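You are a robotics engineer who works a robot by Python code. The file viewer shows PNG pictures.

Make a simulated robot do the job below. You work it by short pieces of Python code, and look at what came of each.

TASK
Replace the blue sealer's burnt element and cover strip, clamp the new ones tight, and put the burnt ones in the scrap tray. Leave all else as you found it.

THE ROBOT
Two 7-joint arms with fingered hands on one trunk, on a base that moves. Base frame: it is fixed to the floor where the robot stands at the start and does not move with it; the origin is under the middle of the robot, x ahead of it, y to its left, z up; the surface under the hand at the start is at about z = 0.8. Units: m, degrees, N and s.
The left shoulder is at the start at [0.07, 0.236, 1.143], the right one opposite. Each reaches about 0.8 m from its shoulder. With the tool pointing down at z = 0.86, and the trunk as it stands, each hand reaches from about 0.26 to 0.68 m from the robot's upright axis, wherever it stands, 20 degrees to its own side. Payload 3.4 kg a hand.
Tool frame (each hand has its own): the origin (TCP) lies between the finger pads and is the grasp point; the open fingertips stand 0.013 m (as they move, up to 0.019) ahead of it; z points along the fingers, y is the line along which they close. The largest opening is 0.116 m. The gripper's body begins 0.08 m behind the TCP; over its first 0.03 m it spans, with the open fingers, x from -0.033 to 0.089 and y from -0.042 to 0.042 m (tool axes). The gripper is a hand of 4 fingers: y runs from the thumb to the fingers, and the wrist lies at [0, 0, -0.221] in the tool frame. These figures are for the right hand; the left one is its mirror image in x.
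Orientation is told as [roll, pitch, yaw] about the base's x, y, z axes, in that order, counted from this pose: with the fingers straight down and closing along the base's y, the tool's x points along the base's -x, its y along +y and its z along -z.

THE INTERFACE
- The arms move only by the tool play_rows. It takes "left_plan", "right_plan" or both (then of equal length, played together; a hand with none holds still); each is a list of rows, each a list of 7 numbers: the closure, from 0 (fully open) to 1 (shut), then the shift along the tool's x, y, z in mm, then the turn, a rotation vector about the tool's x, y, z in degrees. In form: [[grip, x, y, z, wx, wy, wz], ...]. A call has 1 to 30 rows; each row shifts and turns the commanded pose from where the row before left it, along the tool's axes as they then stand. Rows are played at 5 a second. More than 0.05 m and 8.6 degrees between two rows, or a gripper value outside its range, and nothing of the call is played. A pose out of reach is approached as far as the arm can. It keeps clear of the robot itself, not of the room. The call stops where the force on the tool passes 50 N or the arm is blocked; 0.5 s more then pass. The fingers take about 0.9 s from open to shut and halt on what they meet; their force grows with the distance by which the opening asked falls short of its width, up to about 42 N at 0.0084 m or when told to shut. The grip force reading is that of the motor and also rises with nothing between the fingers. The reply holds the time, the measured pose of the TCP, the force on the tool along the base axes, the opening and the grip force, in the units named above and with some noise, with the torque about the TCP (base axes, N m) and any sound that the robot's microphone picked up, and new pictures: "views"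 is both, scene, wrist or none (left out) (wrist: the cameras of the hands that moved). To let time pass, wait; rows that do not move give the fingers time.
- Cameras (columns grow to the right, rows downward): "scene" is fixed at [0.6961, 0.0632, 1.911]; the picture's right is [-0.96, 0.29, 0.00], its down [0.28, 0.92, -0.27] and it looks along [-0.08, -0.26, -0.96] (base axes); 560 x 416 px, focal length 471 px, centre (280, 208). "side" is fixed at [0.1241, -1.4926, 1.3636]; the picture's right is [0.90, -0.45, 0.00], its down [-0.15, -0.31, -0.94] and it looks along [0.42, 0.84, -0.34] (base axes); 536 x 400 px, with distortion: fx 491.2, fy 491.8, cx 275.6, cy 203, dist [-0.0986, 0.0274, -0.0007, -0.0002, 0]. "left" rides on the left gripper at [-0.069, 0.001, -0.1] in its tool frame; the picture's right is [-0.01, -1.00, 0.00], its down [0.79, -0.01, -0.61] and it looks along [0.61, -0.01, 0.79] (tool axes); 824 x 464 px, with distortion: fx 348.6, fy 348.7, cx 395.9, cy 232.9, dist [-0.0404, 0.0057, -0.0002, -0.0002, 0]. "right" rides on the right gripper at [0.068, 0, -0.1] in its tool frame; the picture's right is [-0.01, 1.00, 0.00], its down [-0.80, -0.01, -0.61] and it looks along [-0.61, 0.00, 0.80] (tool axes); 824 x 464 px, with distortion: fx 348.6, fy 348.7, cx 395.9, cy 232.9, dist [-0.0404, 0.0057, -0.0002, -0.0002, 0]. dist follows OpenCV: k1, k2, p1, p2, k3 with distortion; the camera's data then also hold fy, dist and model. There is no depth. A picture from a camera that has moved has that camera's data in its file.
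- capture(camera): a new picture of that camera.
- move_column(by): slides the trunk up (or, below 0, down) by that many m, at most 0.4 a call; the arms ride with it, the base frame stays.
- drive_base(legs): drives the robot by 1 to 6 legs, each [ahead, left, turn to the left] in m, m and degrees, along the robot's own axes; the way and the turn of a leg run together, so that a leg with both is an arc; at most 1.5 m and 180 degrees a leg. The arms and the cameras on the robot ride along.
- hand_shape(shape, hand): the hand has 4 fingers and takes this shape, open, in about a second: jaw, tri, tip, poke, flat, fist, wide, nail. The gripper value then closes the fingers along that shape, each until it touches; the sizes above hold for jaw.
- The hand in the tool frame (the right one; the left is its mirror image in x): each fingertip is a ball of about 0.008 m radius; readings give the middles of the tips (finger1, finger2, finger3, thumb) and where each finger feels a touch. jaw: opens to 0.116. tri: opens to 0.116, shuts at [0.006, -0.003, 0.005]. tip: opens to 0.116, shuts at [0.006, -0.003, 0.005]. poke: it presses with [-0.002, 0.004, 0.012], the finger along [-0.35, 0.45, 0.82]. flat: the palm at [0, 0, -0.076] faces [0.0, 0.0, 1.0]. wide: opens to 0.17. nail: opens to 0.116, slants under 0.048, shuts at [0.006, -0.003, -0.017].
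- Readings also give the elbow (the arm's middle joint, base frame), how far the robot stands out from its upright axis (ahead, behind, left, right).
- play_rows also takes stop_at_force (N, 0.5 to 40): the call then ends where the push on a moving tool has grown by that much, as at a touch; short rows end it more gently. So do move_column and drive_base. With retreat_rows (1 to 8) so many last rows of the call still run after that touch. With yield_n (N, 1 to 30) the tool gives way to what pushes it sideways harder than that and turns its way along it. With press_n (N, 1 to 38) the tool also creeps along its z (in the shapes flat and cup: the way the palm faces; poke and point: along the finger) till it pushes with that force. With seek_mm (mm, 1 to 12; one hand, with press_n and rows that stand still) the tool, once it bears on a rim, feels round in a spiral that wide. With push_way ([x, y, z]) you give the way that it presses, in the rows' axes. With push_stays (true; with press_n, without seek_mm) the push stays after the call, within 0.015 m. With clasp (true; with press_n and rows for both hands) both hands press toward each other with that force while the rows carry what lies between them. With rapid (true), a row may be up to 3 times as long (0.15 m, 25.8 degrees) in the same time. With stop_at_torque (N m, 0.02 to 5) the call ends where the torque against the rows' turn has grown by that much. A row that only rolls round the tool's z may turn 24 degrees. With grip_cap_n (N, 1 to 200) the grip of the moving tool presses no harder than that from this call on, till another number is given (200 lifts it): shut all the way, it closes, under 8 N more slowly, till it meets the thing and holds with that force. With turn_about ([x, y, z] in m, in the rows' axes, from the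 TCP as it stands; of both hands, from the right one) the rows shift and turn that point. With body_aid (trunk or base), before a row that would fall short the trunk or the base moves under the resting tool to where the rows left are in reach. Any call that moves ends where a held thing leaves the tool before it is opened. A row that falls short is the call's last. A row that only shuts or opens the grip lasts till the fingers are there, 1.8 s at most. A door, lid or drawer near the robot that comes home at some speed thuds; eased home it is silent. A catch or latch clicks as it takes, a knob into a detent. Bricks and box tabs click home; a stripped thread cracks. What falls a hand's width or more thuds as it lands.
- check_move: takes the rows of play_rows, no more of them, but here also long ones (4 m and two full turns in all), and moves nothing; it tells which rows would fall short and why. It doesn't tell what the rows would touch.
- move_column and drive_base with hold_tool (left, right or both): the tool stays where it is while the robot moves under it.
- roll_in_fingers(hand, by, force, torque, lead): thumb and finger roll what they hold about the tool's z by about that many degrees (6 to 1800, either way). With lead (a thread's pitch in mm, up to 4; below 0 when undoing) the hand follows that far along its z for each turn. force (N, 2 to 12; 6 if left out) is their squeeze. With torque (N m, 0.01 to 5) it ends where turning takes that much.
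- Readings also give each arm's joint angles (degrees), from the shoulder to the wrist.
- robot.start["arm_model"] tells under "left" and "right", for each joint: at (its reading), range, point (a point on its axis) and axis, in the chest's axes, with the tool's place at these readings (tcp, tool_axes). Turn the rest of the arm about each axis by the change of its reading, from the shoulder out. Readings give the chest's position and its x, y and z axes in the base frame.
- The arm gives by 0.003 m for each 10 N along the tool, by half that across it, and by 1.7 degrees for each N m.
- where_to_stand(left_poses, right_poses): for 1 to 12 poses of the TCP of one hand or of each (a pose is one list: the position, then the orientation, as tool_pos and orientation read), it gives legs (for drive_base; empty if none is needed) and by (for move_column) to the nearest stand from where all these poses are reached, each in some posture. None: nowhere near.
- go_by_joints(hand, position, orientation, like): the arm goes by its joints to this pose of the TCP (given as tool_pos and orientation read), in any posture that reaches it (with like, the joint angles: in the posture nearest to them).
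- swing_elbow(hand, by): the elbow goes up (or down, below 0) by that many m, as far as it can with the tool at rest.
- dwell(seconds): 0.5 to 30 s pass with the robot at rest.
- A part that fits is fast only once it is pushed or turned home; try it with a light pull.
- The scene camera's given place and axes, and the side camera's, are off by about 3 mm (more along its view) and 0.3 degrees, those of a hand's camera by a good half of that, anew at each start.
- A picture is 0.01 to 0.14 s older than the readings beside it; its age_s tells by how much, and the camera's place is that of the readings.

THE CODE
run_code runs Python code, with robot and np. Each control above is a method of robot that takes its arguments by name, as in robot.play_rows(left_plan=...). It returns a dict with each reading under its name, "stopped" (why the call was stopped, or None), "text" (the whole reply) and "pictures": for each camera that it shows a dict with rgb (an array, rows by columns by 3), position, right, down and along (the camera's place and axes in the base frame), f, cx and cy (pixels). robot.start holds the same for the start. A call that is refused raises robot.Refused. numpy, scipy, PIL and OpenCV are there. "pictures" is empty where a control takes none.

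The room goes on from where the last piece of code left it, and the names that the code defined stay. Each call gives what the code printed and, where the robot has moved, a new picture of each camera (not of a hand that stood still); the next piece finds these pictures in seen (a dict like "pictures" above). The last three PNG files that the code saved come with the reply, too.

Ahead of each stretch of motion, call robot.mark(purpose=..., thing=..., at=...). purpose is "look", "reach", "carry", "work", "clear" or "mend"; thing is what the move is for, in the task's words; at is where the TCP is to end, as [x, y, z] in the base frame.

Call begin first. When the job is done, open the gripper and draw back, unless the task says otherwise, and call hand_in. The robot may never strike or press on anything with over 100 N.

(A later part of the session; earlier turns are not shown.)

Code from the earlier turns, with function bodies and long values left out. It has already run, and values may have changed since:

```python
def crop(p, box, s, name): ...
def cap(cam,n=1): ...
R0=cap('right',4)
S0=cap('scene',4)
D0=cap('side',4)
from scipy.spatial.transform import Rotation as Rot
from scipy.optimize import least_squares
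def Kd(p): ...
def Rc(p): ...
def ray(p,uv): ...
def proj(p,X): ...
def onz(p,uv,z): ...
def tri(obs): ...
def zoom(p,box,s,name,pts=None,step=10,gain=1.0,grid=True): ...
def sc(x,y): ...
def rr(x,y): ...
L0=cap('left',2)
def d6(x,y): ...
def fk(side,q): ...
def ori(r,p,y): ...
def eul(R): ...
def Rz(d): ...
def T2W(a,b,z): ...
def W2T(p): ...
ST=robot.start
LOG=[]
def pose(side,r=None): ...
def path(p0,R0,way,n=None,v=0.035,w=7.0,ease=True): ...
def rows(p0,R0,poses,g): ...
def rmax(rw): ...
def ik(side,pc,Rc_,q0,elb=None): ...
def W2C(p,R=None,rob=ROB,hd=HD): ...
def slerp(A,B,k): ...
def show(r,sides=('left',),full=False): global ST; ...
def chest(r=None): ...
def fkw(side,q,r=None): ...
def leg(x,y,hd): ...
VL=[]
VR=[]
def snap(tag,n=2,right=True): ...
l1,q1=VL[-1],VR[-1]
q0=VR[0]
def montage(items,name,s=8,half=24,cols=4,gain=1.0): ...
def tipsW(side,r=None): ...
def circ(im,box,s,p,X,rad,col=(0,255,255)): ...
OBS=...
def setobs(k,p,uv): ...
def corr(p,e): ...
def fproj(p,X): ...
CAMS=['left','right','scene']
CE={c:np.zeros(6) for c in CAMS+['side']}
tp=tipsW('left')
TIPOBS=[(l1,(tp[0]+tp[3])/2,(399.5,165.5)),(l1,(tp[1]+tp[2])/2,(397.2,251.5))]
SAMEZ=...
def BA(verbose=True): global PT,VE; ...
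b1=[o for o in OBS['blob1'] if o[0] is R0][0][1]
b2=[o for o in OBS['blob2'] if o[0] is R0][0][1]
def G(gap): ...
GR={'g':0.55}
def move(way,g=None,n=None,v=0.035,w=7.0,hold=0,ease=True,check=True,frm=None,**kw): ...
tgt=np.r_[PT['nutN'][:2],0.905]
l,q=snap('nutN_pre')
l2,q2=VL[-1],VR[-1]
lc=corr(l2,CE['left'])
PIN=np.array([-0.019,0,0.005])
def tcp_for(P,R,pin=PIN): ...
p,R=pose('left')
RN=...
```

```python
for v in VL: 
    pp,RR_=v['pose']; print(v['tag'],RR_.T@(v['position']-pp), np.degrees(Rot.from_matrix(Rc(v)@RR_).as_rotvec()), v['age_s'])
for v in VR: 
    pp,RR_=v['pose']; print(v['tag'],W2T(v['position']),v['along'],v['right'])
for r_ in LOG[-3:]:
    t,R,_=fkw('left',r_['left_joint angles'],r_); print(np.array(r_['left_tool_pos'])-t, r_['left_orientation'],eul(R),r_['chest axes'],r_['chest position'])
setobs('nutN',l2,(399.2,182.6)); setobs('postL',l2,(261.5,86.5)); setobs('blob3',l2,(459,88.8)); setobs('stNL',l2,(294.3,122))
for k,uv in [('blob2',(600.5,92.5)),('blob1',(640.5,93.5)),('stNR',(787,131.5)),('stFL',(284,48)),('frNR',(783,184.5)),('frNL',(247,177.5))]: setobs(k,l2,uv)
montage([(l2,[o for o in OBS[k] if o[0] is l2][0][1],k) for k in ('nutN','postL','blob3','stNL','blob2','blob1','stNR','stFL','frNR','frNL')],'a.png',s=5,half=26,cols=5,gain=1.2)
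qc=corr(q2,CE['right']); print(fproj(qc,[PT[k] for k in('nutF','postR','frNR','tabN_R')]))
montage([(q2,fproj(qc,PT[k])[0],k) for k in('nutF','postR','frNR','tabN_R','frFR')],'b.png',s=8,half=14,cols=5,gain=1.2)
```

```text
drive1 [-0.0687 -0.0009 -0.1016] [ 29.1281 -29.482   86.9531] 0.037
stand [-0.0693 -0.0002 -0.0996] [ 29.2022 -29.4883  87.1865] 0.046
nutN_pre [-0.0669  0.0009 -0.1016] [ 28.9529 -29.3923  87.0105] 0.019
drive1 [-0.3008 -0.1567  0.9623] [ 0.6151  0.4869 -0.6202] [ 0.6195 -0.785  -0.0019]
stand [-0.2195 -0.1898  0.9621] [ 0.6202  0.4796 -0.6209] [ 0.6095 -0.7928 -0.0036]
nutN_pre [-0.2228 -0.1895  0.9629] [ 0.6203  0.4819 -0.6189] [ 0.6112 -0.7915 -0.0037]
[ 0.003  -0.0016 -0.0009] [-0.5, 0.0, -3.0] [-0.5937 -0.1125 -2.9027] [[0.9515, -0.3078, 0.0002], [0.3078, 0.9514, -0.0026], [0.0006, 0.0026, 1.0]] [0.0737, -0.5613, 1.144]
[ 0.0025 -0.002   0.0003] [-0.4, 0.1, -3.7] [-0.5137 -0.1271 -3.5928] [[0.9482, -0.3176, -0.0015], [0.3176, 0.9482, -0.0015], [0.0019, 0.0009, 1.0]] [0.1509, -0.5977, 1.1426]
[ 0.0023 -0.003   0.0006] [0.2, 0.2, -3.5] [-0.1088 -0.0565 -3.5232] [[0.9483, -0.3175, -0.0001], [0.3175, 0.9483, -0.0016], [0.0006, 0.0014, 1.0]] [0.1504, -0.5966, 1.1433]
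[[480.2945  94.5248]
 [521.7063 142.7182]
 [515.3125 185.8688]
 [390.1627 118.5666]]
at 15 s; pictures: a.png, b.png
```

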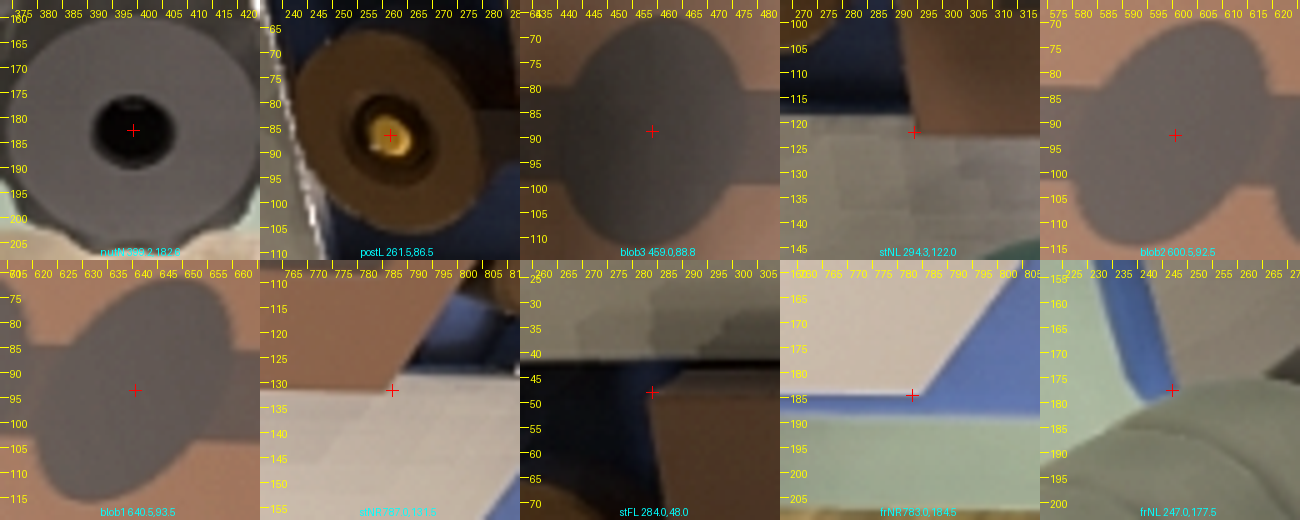

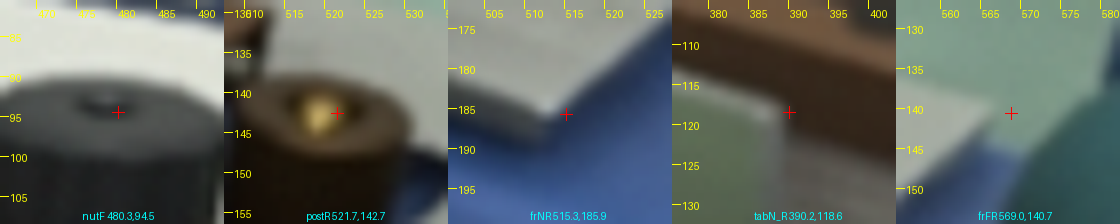

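```python
for r_ in LOG[-3:]: print(r_['right_tool_pos'],r_['right_orientation'],r_['robot x, y, heading'])
R0['pose']=pose('right',robot.start); R0['tag']='start'; L0['pose']=pose('left',robot.start); L0['cam']='left'
EXT={}
for c,vs in (('left',VL+[L0]),('right',VR+[R0])):
    t=np.array([v['pose'][1].T@(np.array(v.get('pos0',v['position']))-v['pose'][0]) for v in vs]); Rm=Rot.from_matrix([Rc(v)@v['pose'][1] for v in vs]).mean().as_matrix(); print(c,t); EXT[c]=(t.mean(0),Rm)
EXT['left']=(np.array([-0.0687,0.0005,-0.1003]),EXT['left'][1]); EXT['right']=(np.array([0.0683,0.0,-0.1]),EXT['right'][1])
def fromtool(v):
    t,Rm=EXT[v['cam']]; p,R=v['pose']; v.setdefault('pos0',v['position']); v['position']=p+R@t; v['right'],v['down'],v['along']=Rm@R.T; return v
for v in VL: v['cam']='left'; fromtool(v)
for v in VR+[R0]: v['cam']='right'; fromtool(v)
for k,uv in [('stNL',(294.6,122.6)),('stNR',(785.7,132.3)),('stFL',(283.3,48)),('frNR',(784.7,184.5)),('frNL',(247.3,177.8)),('postL',(261.5,86.8))]: setobs(k,l2,uv)
for k,uv in [('nutF',(478.1,93.4)),('postR',(519.1,142.2)),('frNR',(512.4,186)),('frFR',(566.8,141))]: setobs(k,q2,uv)
def snap(tag,n=2,right=True):
    out=[]
    for c,V in (('left',VL),('right',VR))[:2 if right else 1]:
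        p=cap(c,n); p['tag']=tag; p['cam']=c; p['pose']=pose(c); p['tips']=ST[c+'_fingertips']; fromtool(p); V.append(p); out.append(p)
    return out if right else out[0]
BA()
```

```text
[0.3286, -0.4394, 0.8918] [24.0, 89.0, -117.6] [0.0707, -0.5637, -17.9]
[0.4101, -0.4782, 0.8912] [17.3, 89.2, -125.1] [0.1518, -0.5968, -18.7]
[0.4075, -0.4783, 0.8927] [22.3, 89.1, -120.0] [0.1518, -0.5968, -18.7]
left [[-0.0687 -0.0009 -0.1016]
 [-0.0693 -0.0002 -0.0996]
 [-0.0669  0.0009 -0.1016]
 [-0.0678  0.0009 -0.102 ]]
right [[ 0.0689  0.0007 -0.1   ]
 [ 0.0696 -0.0002 -0.1013]
 [ 0.0687 -0.0012 -0.1015]
 [ 0.0692  0.001  -0.0986]]
cost 32.032695215442295
left [-1.36 -0.98 -1.28] [ 0.1   0.04 -0.01]
right [ 1.7  -0.13  1.18] [ 0.2   0.15 -0.14]
scene [ 1.19  0.8  -3.32] [-0.08  0.17  0.02]
  view left stand [ 0.11  0.04 -0.32] [ 0.02  0.02 -0.06]
  view right stand [-0.19  0.06 -0.28] [ 0.01 -0.03 -0.11]
  view right start [0.07 0.01 0.3 ] [0.   0.02 0.04]
  view right drive1 [ 0.12 -0.17 -0.01] [0.06 0.03 0.04]
  view scene None [ 0.01  0.01 -0.01] [-0.    0.01  0.  ]
  view left nutN_pre [-0.11  0.01  0.27] [-0.01 -0.01  0.06]
  view right nutN_pre [0.05 0.09 0.04] [-0.03  0.01 -0.  ]
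nutN [-36.8  63.6 881.2] [0.2, 0.3, 0.1, 0.7, 0.1, 0.1]
nutF [ 30.6 -56.3 881.4] [0.2, 0.4, 0.2, 0.2, 0.5, 0.5]
postR [  -3.2 -109.4  868.1] [0.2, 0.1, 0.1, 0.5, 0.4, 0.2]
postL [ -2.9 116.3 868.2] [0.2, 0.2, 0.3, 0.2]
frNR [ -46.1 -127.2  861. ] [0.2, 0.4, 0.1, 0.1, 0.2, 0.1]
frNL [-45.9 134.5 861.1] [0.4, 0.4, 0.3, 0.5]
frFR [  39.8 -127.6  860.9] [0.4, 0.6, 0.5, 0.3, 0.3]
blob1 [ -2.8 -28.4 870.3] [0.2, 0.1, 0.3, 0.1]
blob2 [ -2.8 -12.5 870.4] [0.5, 0.4, 0.2, 0.2]
blob3 [ -2.7  41.6 870.3] [0.1, 0.1, 0.3, 0.1]
tabN_L [-45.5   6.7 876.2] [0.3, 0.1]
tabN_R [-44.4 -29.7 876.2] [0.4, 1.7, 0.5]
tabF_L [ 38.   36.6 876.1] [0.3, 0.1]
tabF_R [ 38.7  -0.3 876.1] [0.2, 0.1]
stNL [-16.2 105.3 870.1] [0.3, 0.4, 0.0]
stNR [-16.4 -97.9 870.1] [0.5, 0.1, 0.5, 0.1]
stFR [  9.9 -98.  870.1] [0.2, 0.2, 0.2]
stFL [ 10.7 105.1 870. ] [0.3, 0.7, 0.1]
at 15 s; pictures: none, as the robot has not moved
```

```python
RN=ori(0,0,-3.5); t=tcp_for(np.r_[PT['nutN'][:2],0.8765],RN)
robot.mark(purpose='reach',thing='near thumb nut of the clamp',at=[float(x) for x in t])
r=move([(t+[0,0,0.014],RN),(t,RN)],v=0.012,hold=1)
l,q=snap('nutN_at'); zoom(l,(250,60,550,300),4,'a.png',pts=[PT['nutN']]); zoom(q,(240,10,440,150),6,'b.png')
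```

```text
t 16.6 stopped None
left W [0.5087, -0.2966, 0.8818] T [-0.0563  0.0631  0.8818] [0.0, -0.1, -3.5] F [0.1, 0.5, -0.5] Tq [0.02, -0.02, 0.0] gap 0.0339 gf 0.1
   q [81.8, 120.5, -93.5, 142.3, -96.0, 80.2, -52.7] elbow T [-0.3123  0.2224  1.1597] tips [[-0.0184, 0.025, 0.0049], [0.0186, 0.0252, 0.0052], [0.0188, -0.0248, 0.005], [-0.0188, -0.0258, 0.0052]]
   left joints allow a turn about the tool's z of [120.0, -220.0]
at 17 s; pictures: scene, left, side, a.png, b.png
```

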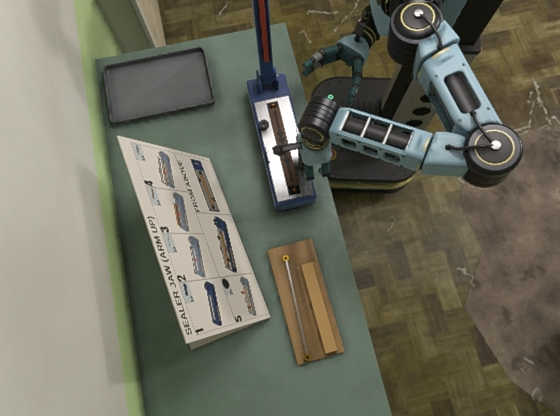

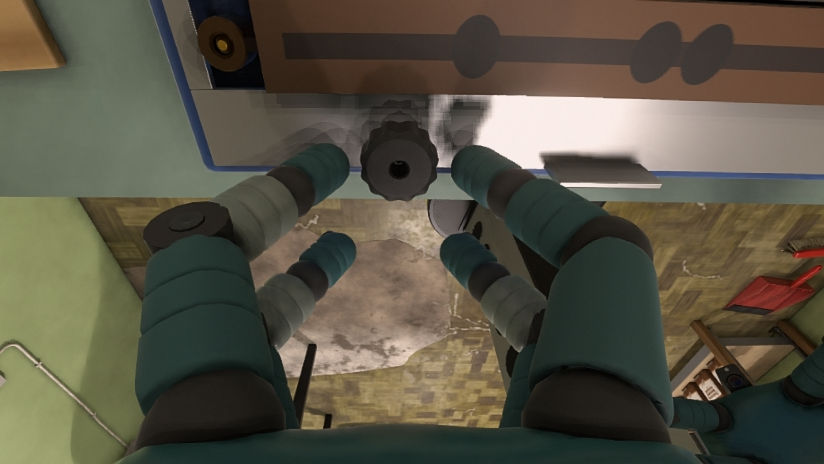

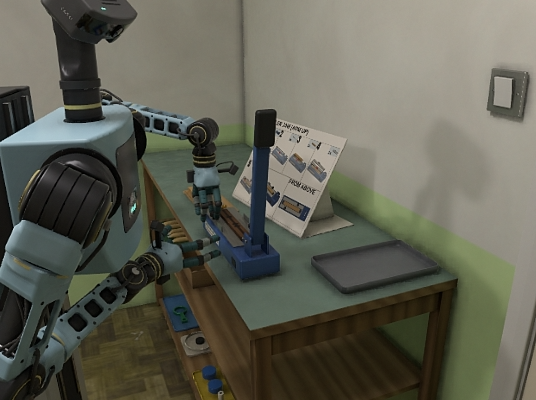

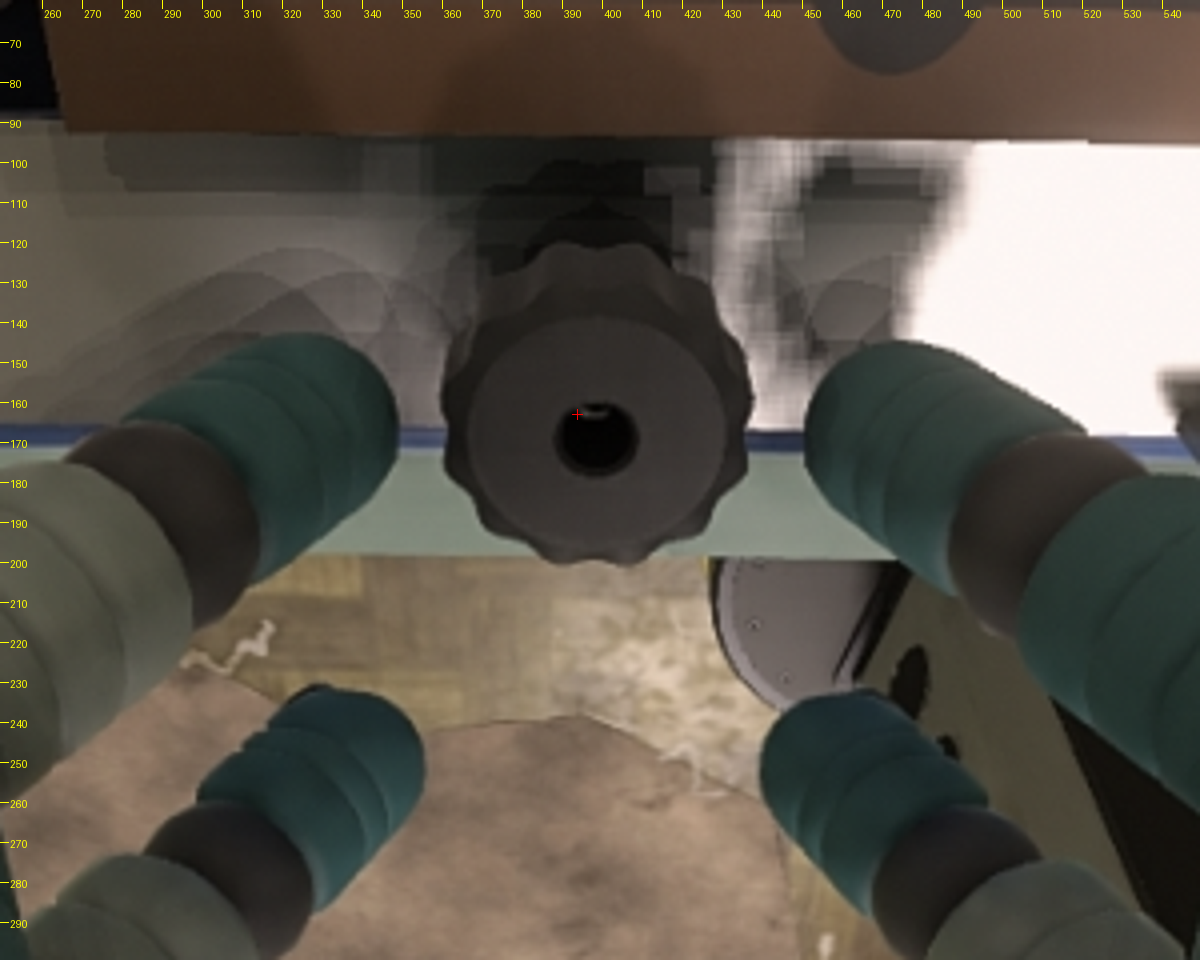

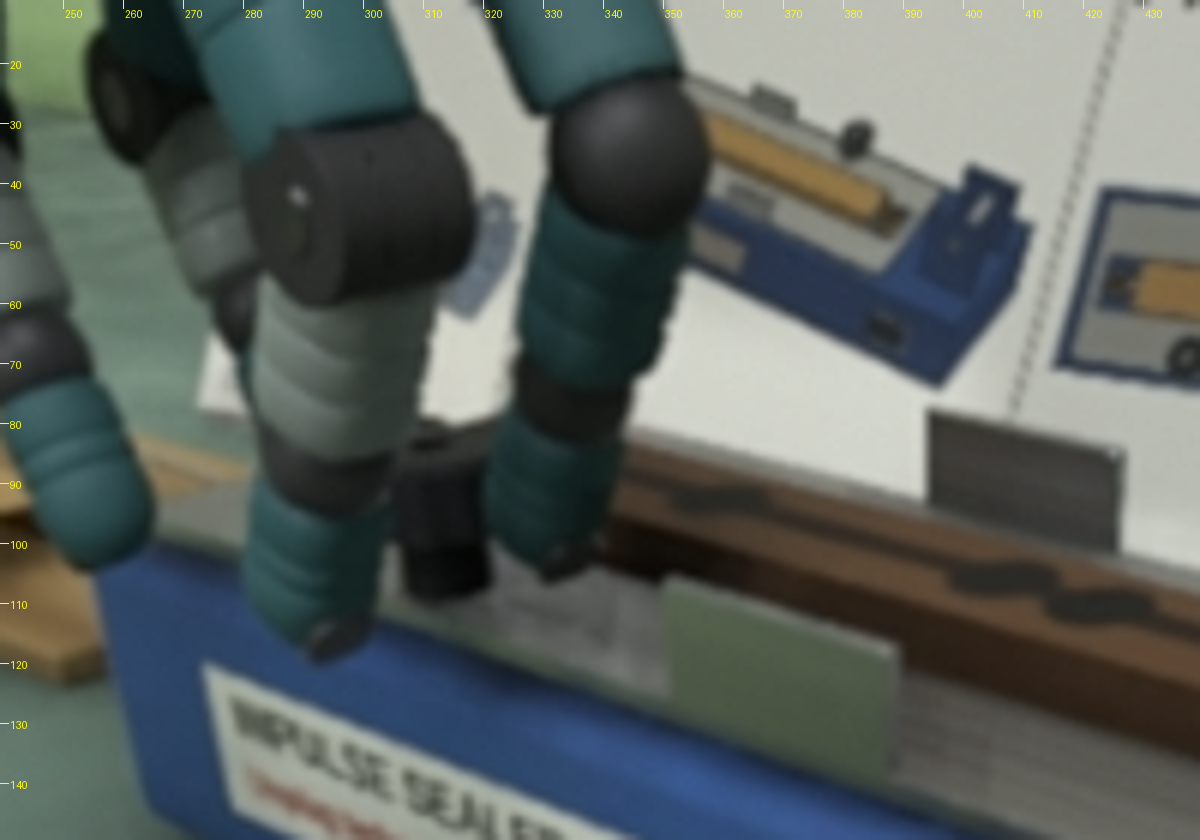

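```python
setobs('nutN',l,(398.5,168.9))
robot.mark(purpose='work',thing='near thumb nut of the clamp, unscrew',at=[float(x) for x in t+[0,0,0.008]])
r=robot.roll_in_fingers(hand='left',by=-75,force=8,lead=-1.0); show(r)
l,q=snap('nutN_r1'); zoom(l,(250,60,550,300),4,'a.png'); zoom(q,(240,10,440,150),6,'b.png')
```

```text
t 31.9 stopped None
left W [0.5195, -0.3067, 0.8825] T [-0.0449  0.0537  0.8825] [-0.9, 0.2, 69.8] F [-0.3, 0.9, 2.2] Tq [0.03, -0.09, 0.01] gap 0.0226 gf 0.0
   q [51.3, 119.7, -69.3, 141.4, -89.6, 66.4, 23.5] elbow T [-0.2798  0.2118  1.224 ] tips [[-0.0191, 0.0172, 0.0039], [0.019, 0.0074, 0.0032], [0.0191, -0.0085, 0.0035], [-0.0188, -0.0258, 0.0052]]
   left_mean force [-1.33, -6.28, 0.79]
   left_touch [None, None, None, [-0.0174, -0.0268, 0.0142]]
   right_mean force [-0.08, 0.04, -0.11]
   fingers rolled -74.0
   strokes 2
at 32 s; pictures: scene, left, side, a.png, b.png
```

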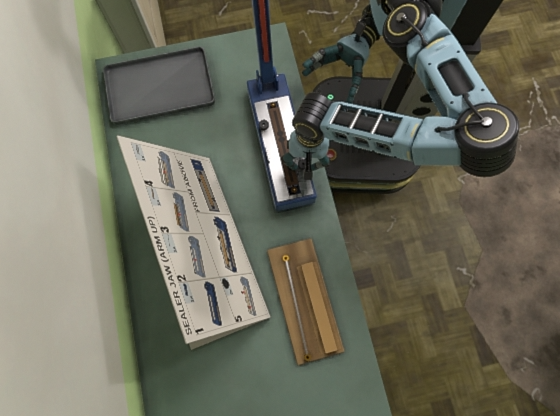

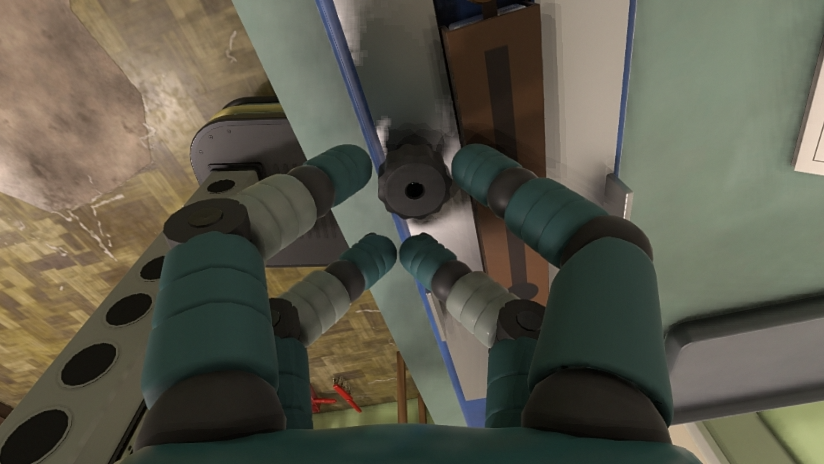

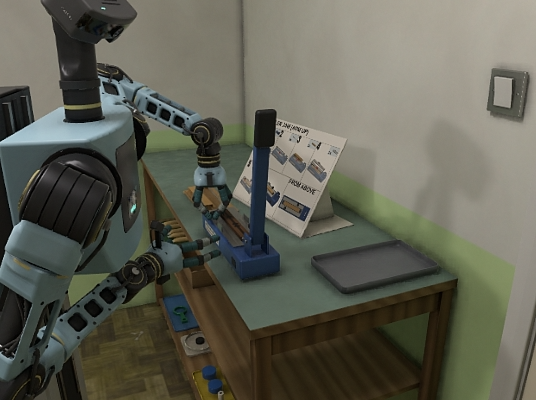

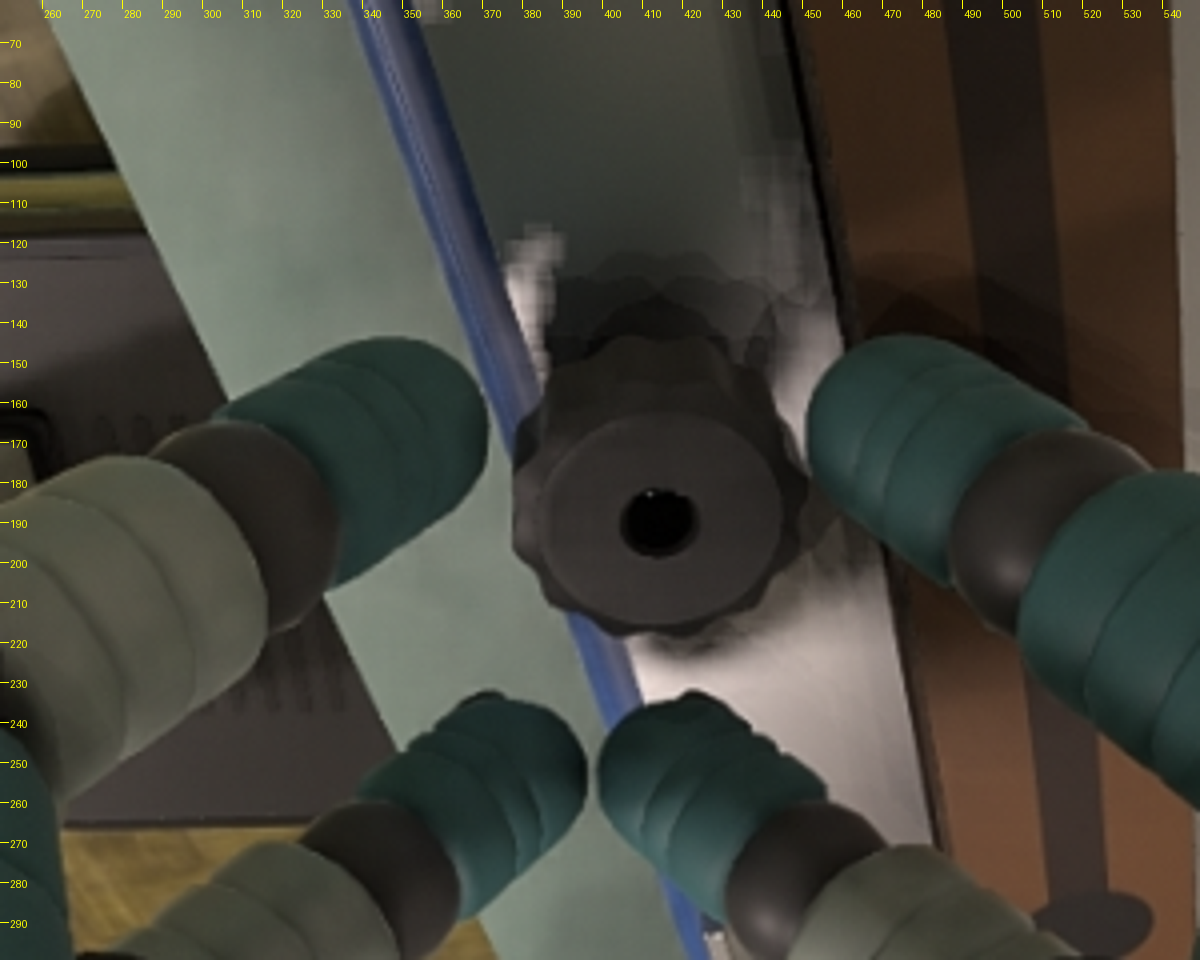

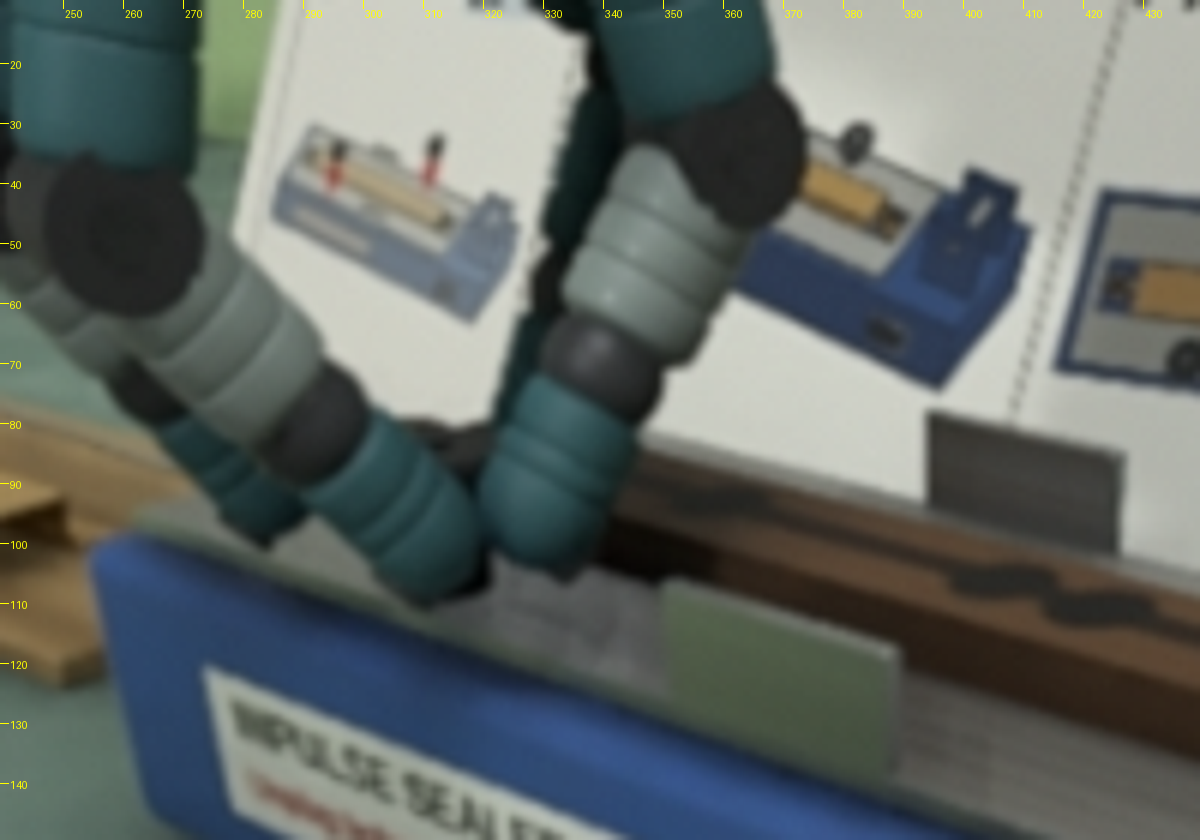

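```python
l3=VL[-2]; l4=VL[-1]
lc=corr(l4,CE['left']); ks=['nutN','postL','stFL','stNL','blob3','tabF_L','tabF_R','tabN_L']; print(dict(zip(ks,fproj(lc,[PT[k] for k in ks]).round(1).tolist())))
lc3=corr(l3,CE['left']); k3=['nutN','postL','stNL','frNL','blob3','blob2','blob1','tabN_R']
montage([(l4,fproj(lc,PT[k])[0],k) for k in ['nutN','stFL','stNL','blob3']]+[(l3,fproj(lc3,PT[k])[0],k) for k in k3],'a.png',s=6,half=26,cols=4,gain=1.6)
p,R=pose('left'); print(W2T(p+R@np.array([-0.0174,-0.0268,0.0142])))
```

```text
{'nutN': [413.6, 187.5], 'postL': [484.4, -33.4], 'stFL': [540.5, -1.4], 'stNL': [444.8, 27.3], 'blob3': [512.2, 199.1], 'tabF_L': [629.2, 191.7], 'tabF_R': [620.6, 262.9], 'tabN_L': [425.5, 293.3]}
[-0.014   0.0625  0.8687]
at 32 s; pictures: a.png
```

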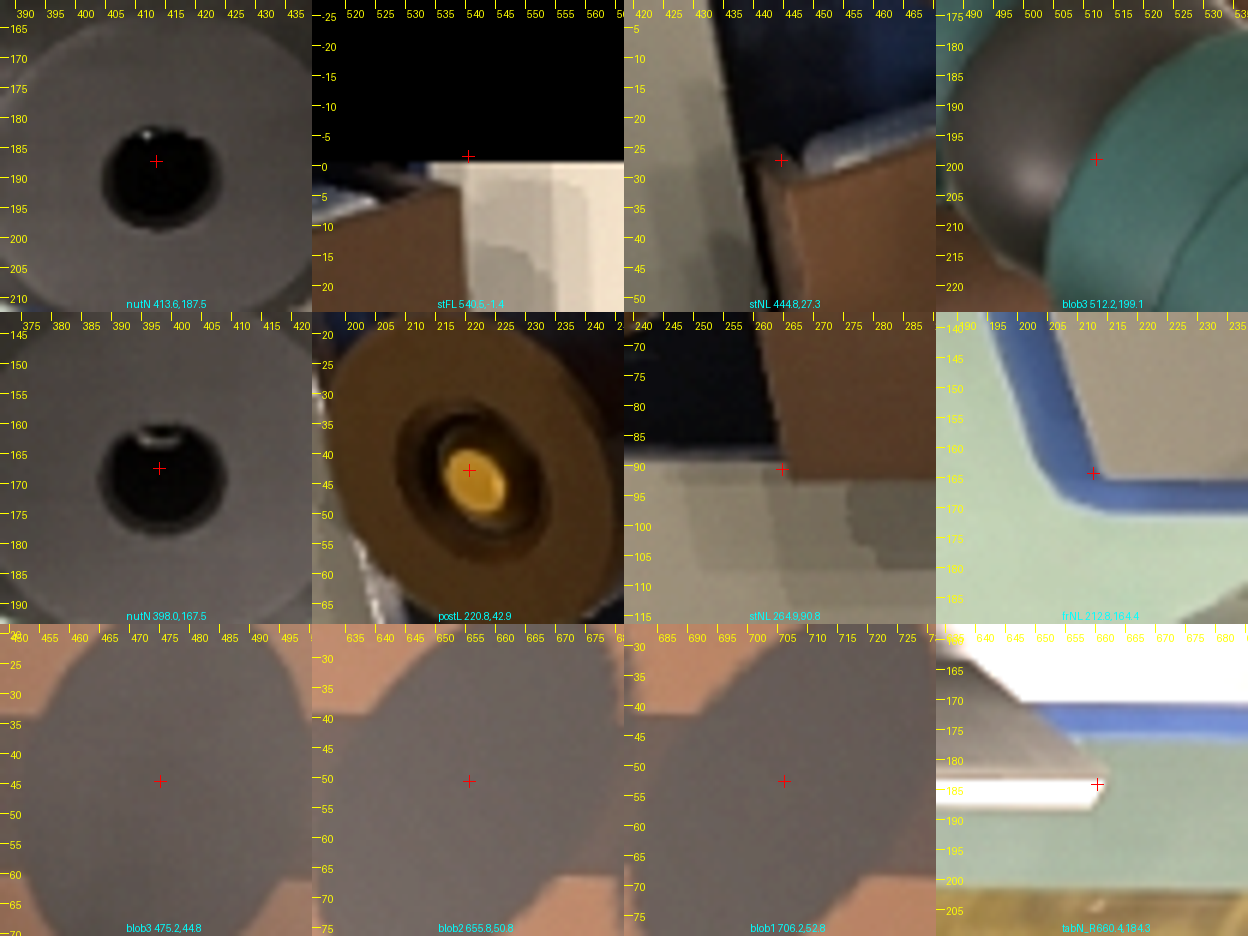

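```python
for k,uv in [('nutN',(414.3,190.2)),('stFL',(538.7,3.6)),('stNL',(446.2,31.3)),('blob2',(525,290.5))][:3]: setobs(k,l4,uv)
for k,uv in [('nutN',(398.6,169.3)),('postL',(221.3,44.7)),('stNL',(266.3,92.3)),('frNL',(213.6,165.4)),('tabN_R',(660.8,185.7))]: setobs(k,l3,uv)
BA()
zoom(l4,(480,150,700,330),6,'a.png',gain=1.4)
```

```text
cost 39.37858858085736
left [-1.32 -1.49 -1.57] [0.07 0.05 0.01]
right [ 1.9  -0.05  1.24] [ 0.21  0.14 -0.13]
scene [ 1.09  0.77 -3.1 ] [-0.07  0.16  0.04]
  view left stand [ 0.18  0.13 -0.15] [-0.01  0.03 -0.05]
  view right stand [-0.14  0.05 -0.3 ] [ 0.01 -0.02 -0.1 ]
  view right start [-0.04  0.06  0.38] [-0.01 -0.02  0.03]
  view right drive1 [ 0.15 -0.19 -0.03] [0.06 0.04 0.04]
  view scene None [ 0.01  0.01 -0.01] [-0.    0.01  0.  ]
  view left nutN_pre [-0.02  0.16  0.51] [-0.03 -0.01  0.07]
  view left nutN_r1 [-0.03 -0.16 -0.34] [ 0.04  0.01 -0.  ]
  view left nutN_at [-0.07 -0.2  -0.  ] [ 0.01 -0.01 -0.  ]
  view right nutN_pre [0.1  0.08 0.02] [-0.03  0.02 -0.  ]
nutN [-36.6  63.4 881.2] [0.2, 0.3, 0.1, 0.8, 0.1, 0.2, 0.2, 0.2]
nutF [ 30.8 -56.5 881.4] [0.2, 0.4, 0.2, 0.2, 0.5, 0.5]
postR [  -3.1 -109.6  868.1] [0.2, 0.1, 0.1, 0.5, 0.4, 0.2]
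postL [ -2.7 116.1 868.2] [0.2, 0.2, 0.2, 0.3, 0.3]
frNR [ -46.  -127.4  861. ] [0.2, 0.4, 0.2, 0.1, 0.2, 0.1]
frNL [-45.6 134.3 861. ] [0.4, 0.3, 0.2, 0.5, 0.1]
frFR [  39.9 -127.8  860.9] [0.4, 0.6, 0.6, 0.3, 0.3]
blob1 [ -2.6 -28.5 870.3] [0.1, 0.1, 0.3, 0.1]
blob2 [ -2.6 -12.7 870.3] [0.5, 0.4, 0.3, 0.1]
blob3 [ -2.5  41.4 870.3] [0.1, 0.2, 0.3, 0.1]
tabN_L [-45.3   6.5 876.2] [0.3, 0.1]
tabN_R [-44.2 -29.9 876.2] [0.5, 1.6, 0.5, 0.1]
tabF_L [ 38.2  36.4 876.1] [0.3, 0.1]
tabF_R [ 38.9  -0.5 876.1] [0.2, 0.1]
stNL [-15.9 105.1 870. ] [0.2, 0.5, 0.3, 0.6, 0.4]
stNR [-16.3 -98.1 870. ] [0.5, 0.1, 0.5, 0.1]
stFR [ 10.  -98.2 870.1] [0.2, 0.2, 0.2]
stFL [ 10.7 104.9 869.8] [0.6, 0.6, 0.5, 0.7]
at 32 s; pictures: a.png
```

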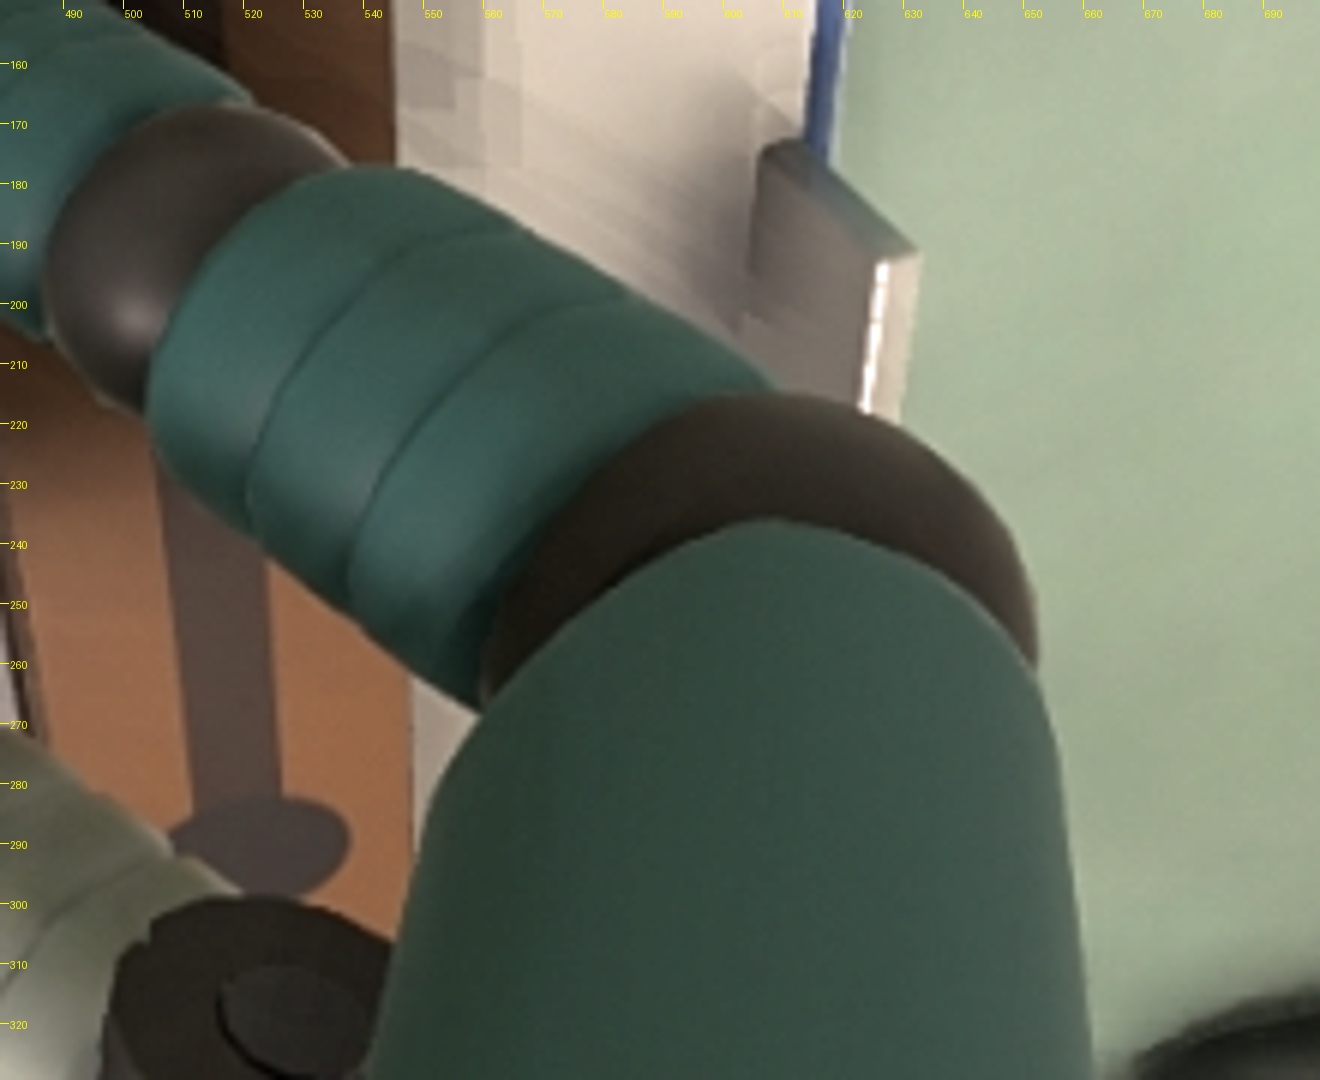

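```python
def rows_about(p0,R0,poses,g,pin):
    """poses: list of (place of the pin point, R); rows for turn_about=pin"""
    return rows(p0+R0@pin,R0,poses,g)
def play(rw,check=True,**kw):
    if check:
        ck={k:kw[k] for k in ('turn_about',) if k in kw}
        try: t=robot.check_move(left_plan=rw,**ck)['text']
        except Exception as e:
            print('check refused:',e); t='every'
        if not t.startswith('every'): print(t); raise RuntimeError('not in reach')
    r=robot.play_rows(left_plan=rw,**kw); GR['g']=rw[-1][0]; show(r); return r
def pinT(pin=None):
    p,R=pose('left'); return W2T(p+R@(PIN if pin is None else pin))*1000
def zrows(g,deg,step):
    n=int(np.ceil(abs(deg)/step-1e-6)); return [[g,0,0,0,0,0,-deg/n]]*n   # deg>0: anticlockwise seen from above
NN=PT['nutN'].copy(); GO=G(0.032)
p,R=pose('left'); y0=eul(R)[2]
Pn=np.r_[NN[:2],0.8800]
rw=rows_about(p,R,[(p+R@PIN+[0,0,0.003],ori(0,0,y0)),(Pn+[0,0,0.0005],ori(0,0,y0-5)),(Pn,ori(0,0,y0-13))],GO,PIN)+zrows(GO,-80-(y0-13),23)+[[GO,0,0,0,0,0,0]]
robot.mark(purpose='work',thing='near thumb nut of the clamp, unscrew',at=[float(x) for x in tcp_for(Pn,ori(0,0,160))])
r=play(rw,turn_about=list(PIN)); print(pinT(),W2T(Pn)*1000)
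l,q=snap('nutN_s1'); zoom(l,(300,80,500,280),5,'a.png',gain=1.4); zoom(q,(240,10,440,150),6,'b.png')
```

```text
Traceback (most recent call last):
  File "code27", line 22, in <module>
    r=play(rw,turn_about=list(PIN)); print(pinT(),W2T(Pn)*1000)
  File "code27", line 12, in play
    r=robot.play_rows(left_plan=rw,**kw); GR['g']=rw[-1][0]; show(r); return r
Refused: row 4 steps farther than a row can; nothing moved
at 32 s; pictures: scene, side
```

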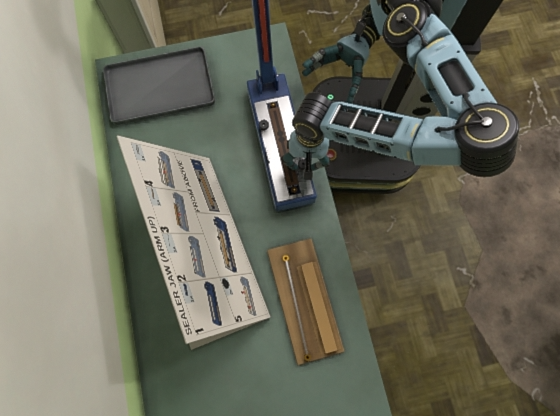

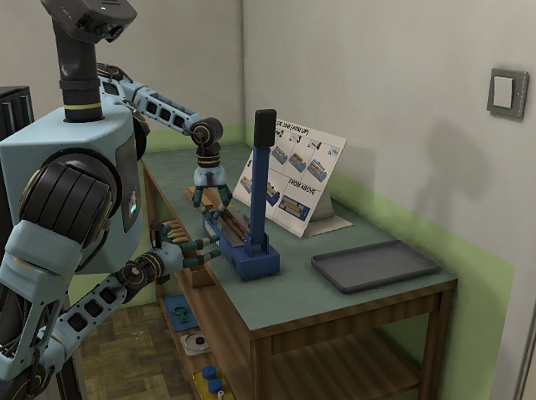

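```python
rw=rows_about(p,R,[(p+R@PIN+[0,0,0.003],ori(0,0,y0)),(Pn+[0,0,0.0005],ori(0,0,y0-5)),(Pn,ori(0,0,y0-13))],GO,PIN)+zrows(GO,-80-(y0-13),18)+[[GO,0,0,0,0,0,0]]
r=play(rw,turn_about=list(PIN),rapid=True); print(pinT(),W2T(Pn)*1000)
l,q=snap('nutN_s1'); zoom(l,(300,80,500,280),5,'a.png',gain=1.4); zoom(q,(240,10,440,150),6,'b.png')
```

```text
t 34.9 stopped None
left W [0.5227, -0.2785, 0.884] T [-0.0434  0.082   0.884 ] [-0.2, 0.0, -79.7] F [0.8, 0.0, 0.0] Tq [-0.02, 0.02, 0.0] gap 0.0305 gf 0.0
   q [51.4, 122.0, -70.5, 137.6, -86.9, 66.3, -132.8] elbow T [-0.2889  0.2083  1.2275] tips [[-0.0187, 0.0236, 0.006], [0.0188, 0.0235, 0.0049], [0.0187, -0.0248, 0.0056], [-0.0188, -0.0244, 0.0055]]
   left joints allow a turn about the tool's z of [40.0, -300.0]
[-38.872   63.5485 879.    ] [-36.5548  63.3656 880.    ]
at 35 s; pictures: scene, left, side, a.png, b.png
```

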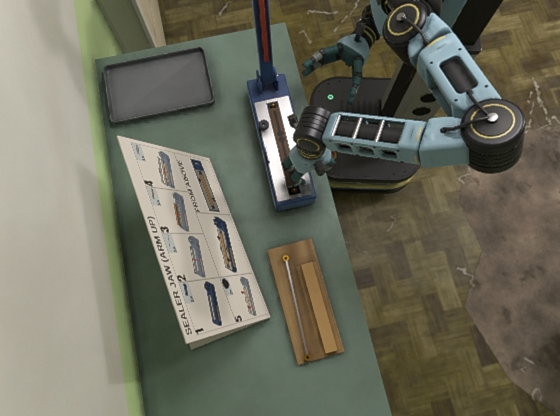

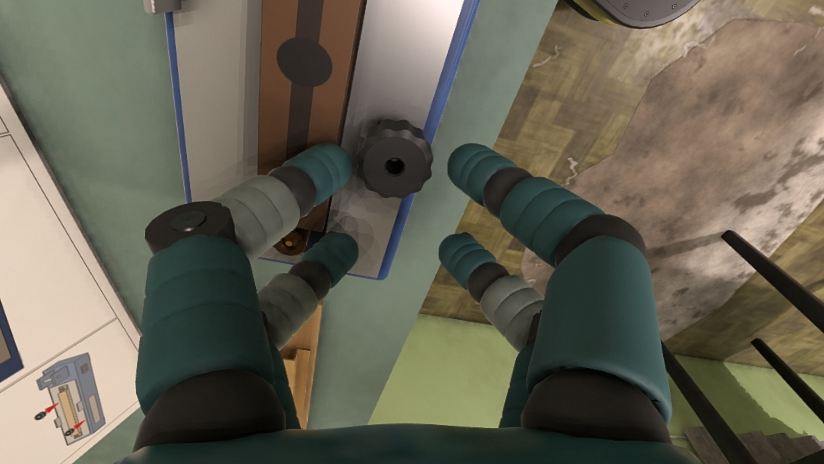

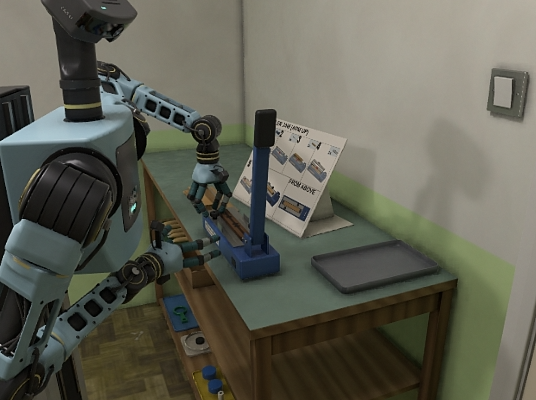

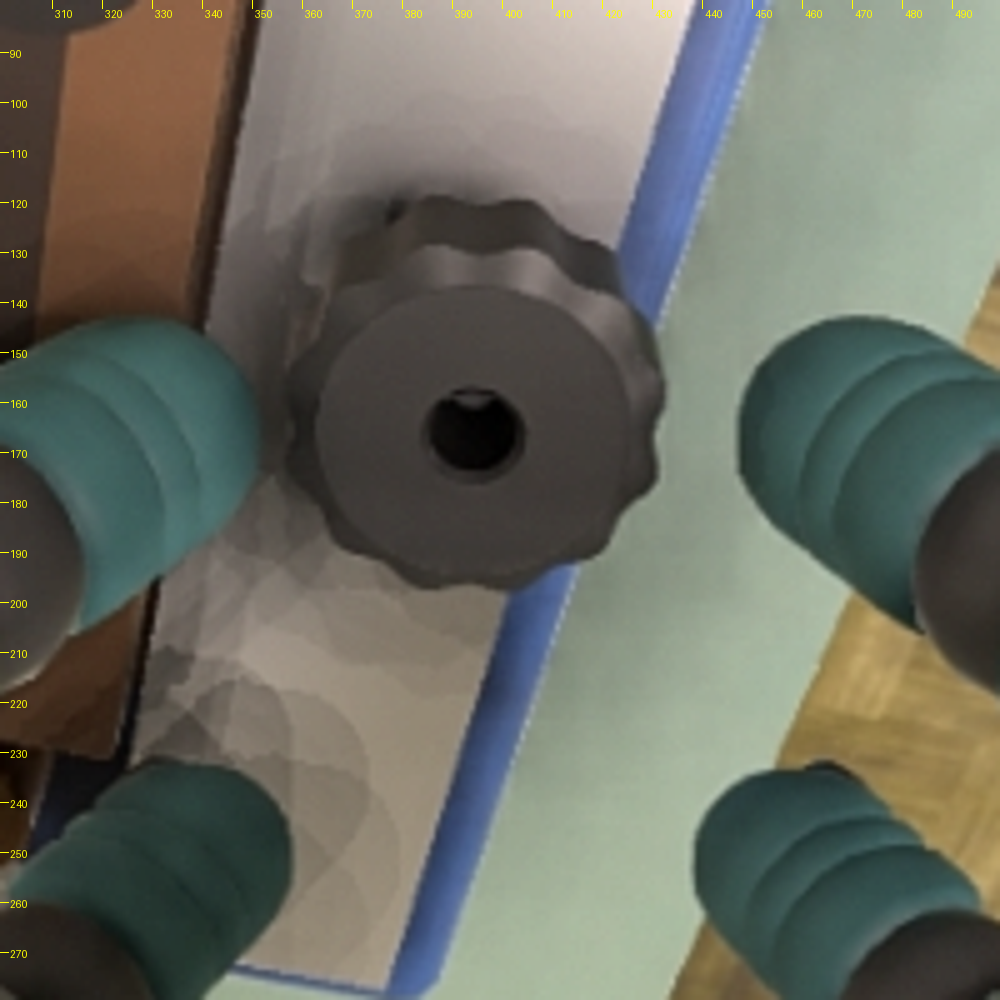

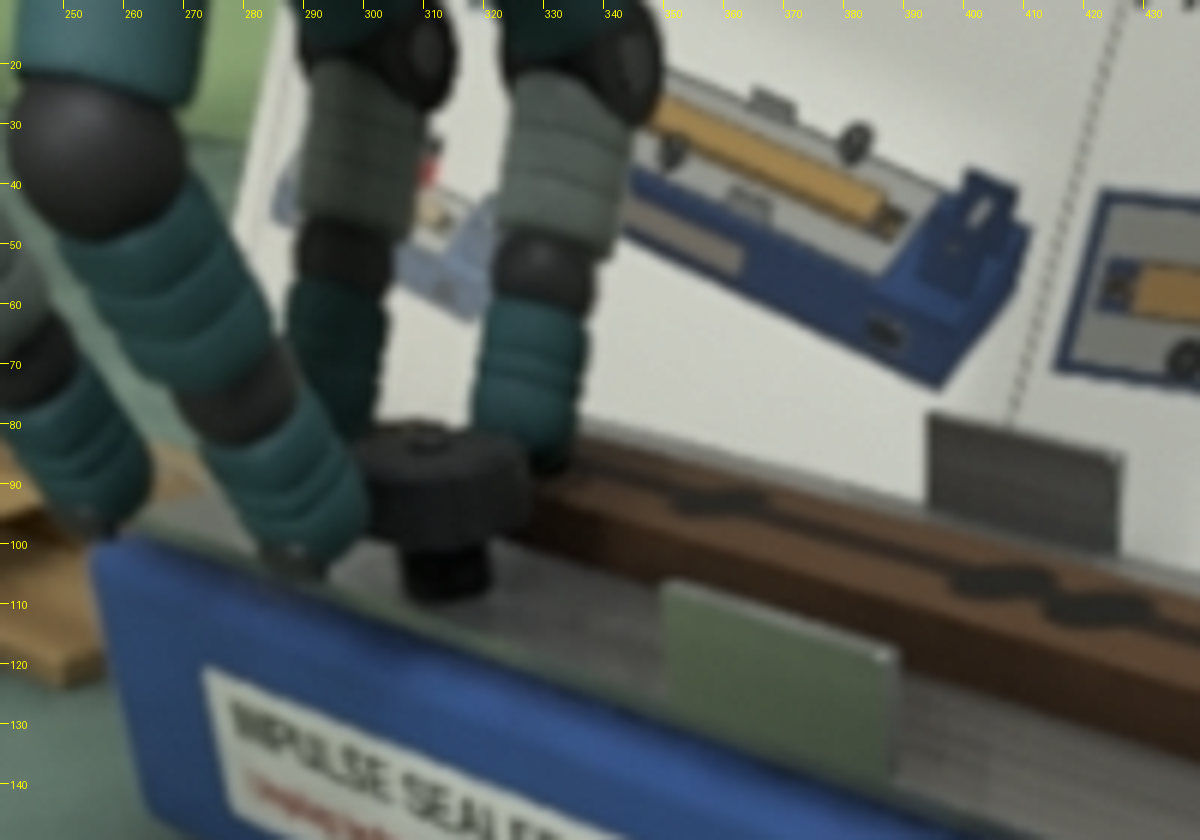

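```python
GC=G(0.019)
def shiftrow(g,dW):
    p,R=pose('left'); return [g]+[float(x) for x in R.T@np.array(dW)*1000]+[0,0,0]
def turnrows(g,deg,step,pitch):
    n=int(np.ceil(abs(deg)/step-1e-6)); return [[g,0,0,-pitch*deg/360/n,0,0,-deg/n]]*n
Z=lambda g:[g,0,0,0,0,0,0]
rw=[shiftrow(GO,Rz(-3.5)@np.array([0.0018,0,0.0003])),Z(GC)]+turnrows(GC,16,8,1.0)+turnrows(GC,224,14,1.0)+[Z(GC)]*2
r=play(rw,turn_about=list(PIN),rapid=True,grip_cap_n=12); print(pinT())
l,q=snap('nutN_s1e'); zoom(l,(300,80,500,280),5,'a.png',gain=1.4); zoom(q,(240,10,440,150),6,'b.png')
```

```text
t 40.0 stopped None
left W [0.5468, -0.3019, 0.8847] T [-0.0179  0.0601  0.8847] [0.1, -0.1, 160.6] F [-2.7, 1.2, 2.0] Tq [-0.01, 0.06, -0.04] gap 0.0189 gf 1.9
   q [49.9, 113.7, -65.7, 134.7, -88.1, 70.3, 113.2] elbow T [-0.2555  0.2162  1.2094] tips [[-0.019, 0.0187, 0.0042], [0.0192, 0.0133, 0.0043], [0.019, -0.0156, 0.0036], [-0.0182, -0.0174, 0.005]]
   left_mean force [-3.3, 0.65, 1.87]
   left_touch [[-0.0164, 0.0128, 0.0052], None, None, [-0.0203, -0.0118, 0.005]]
   right_mean force [-0.04, -0.18, -0.13]
   left joints allow a turn about the tool's z of [280.0, -60.0]
[-36.1874  65.3184 879.7332]
at 40 s; pictures: scene, left, side, a.png, b.png
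```

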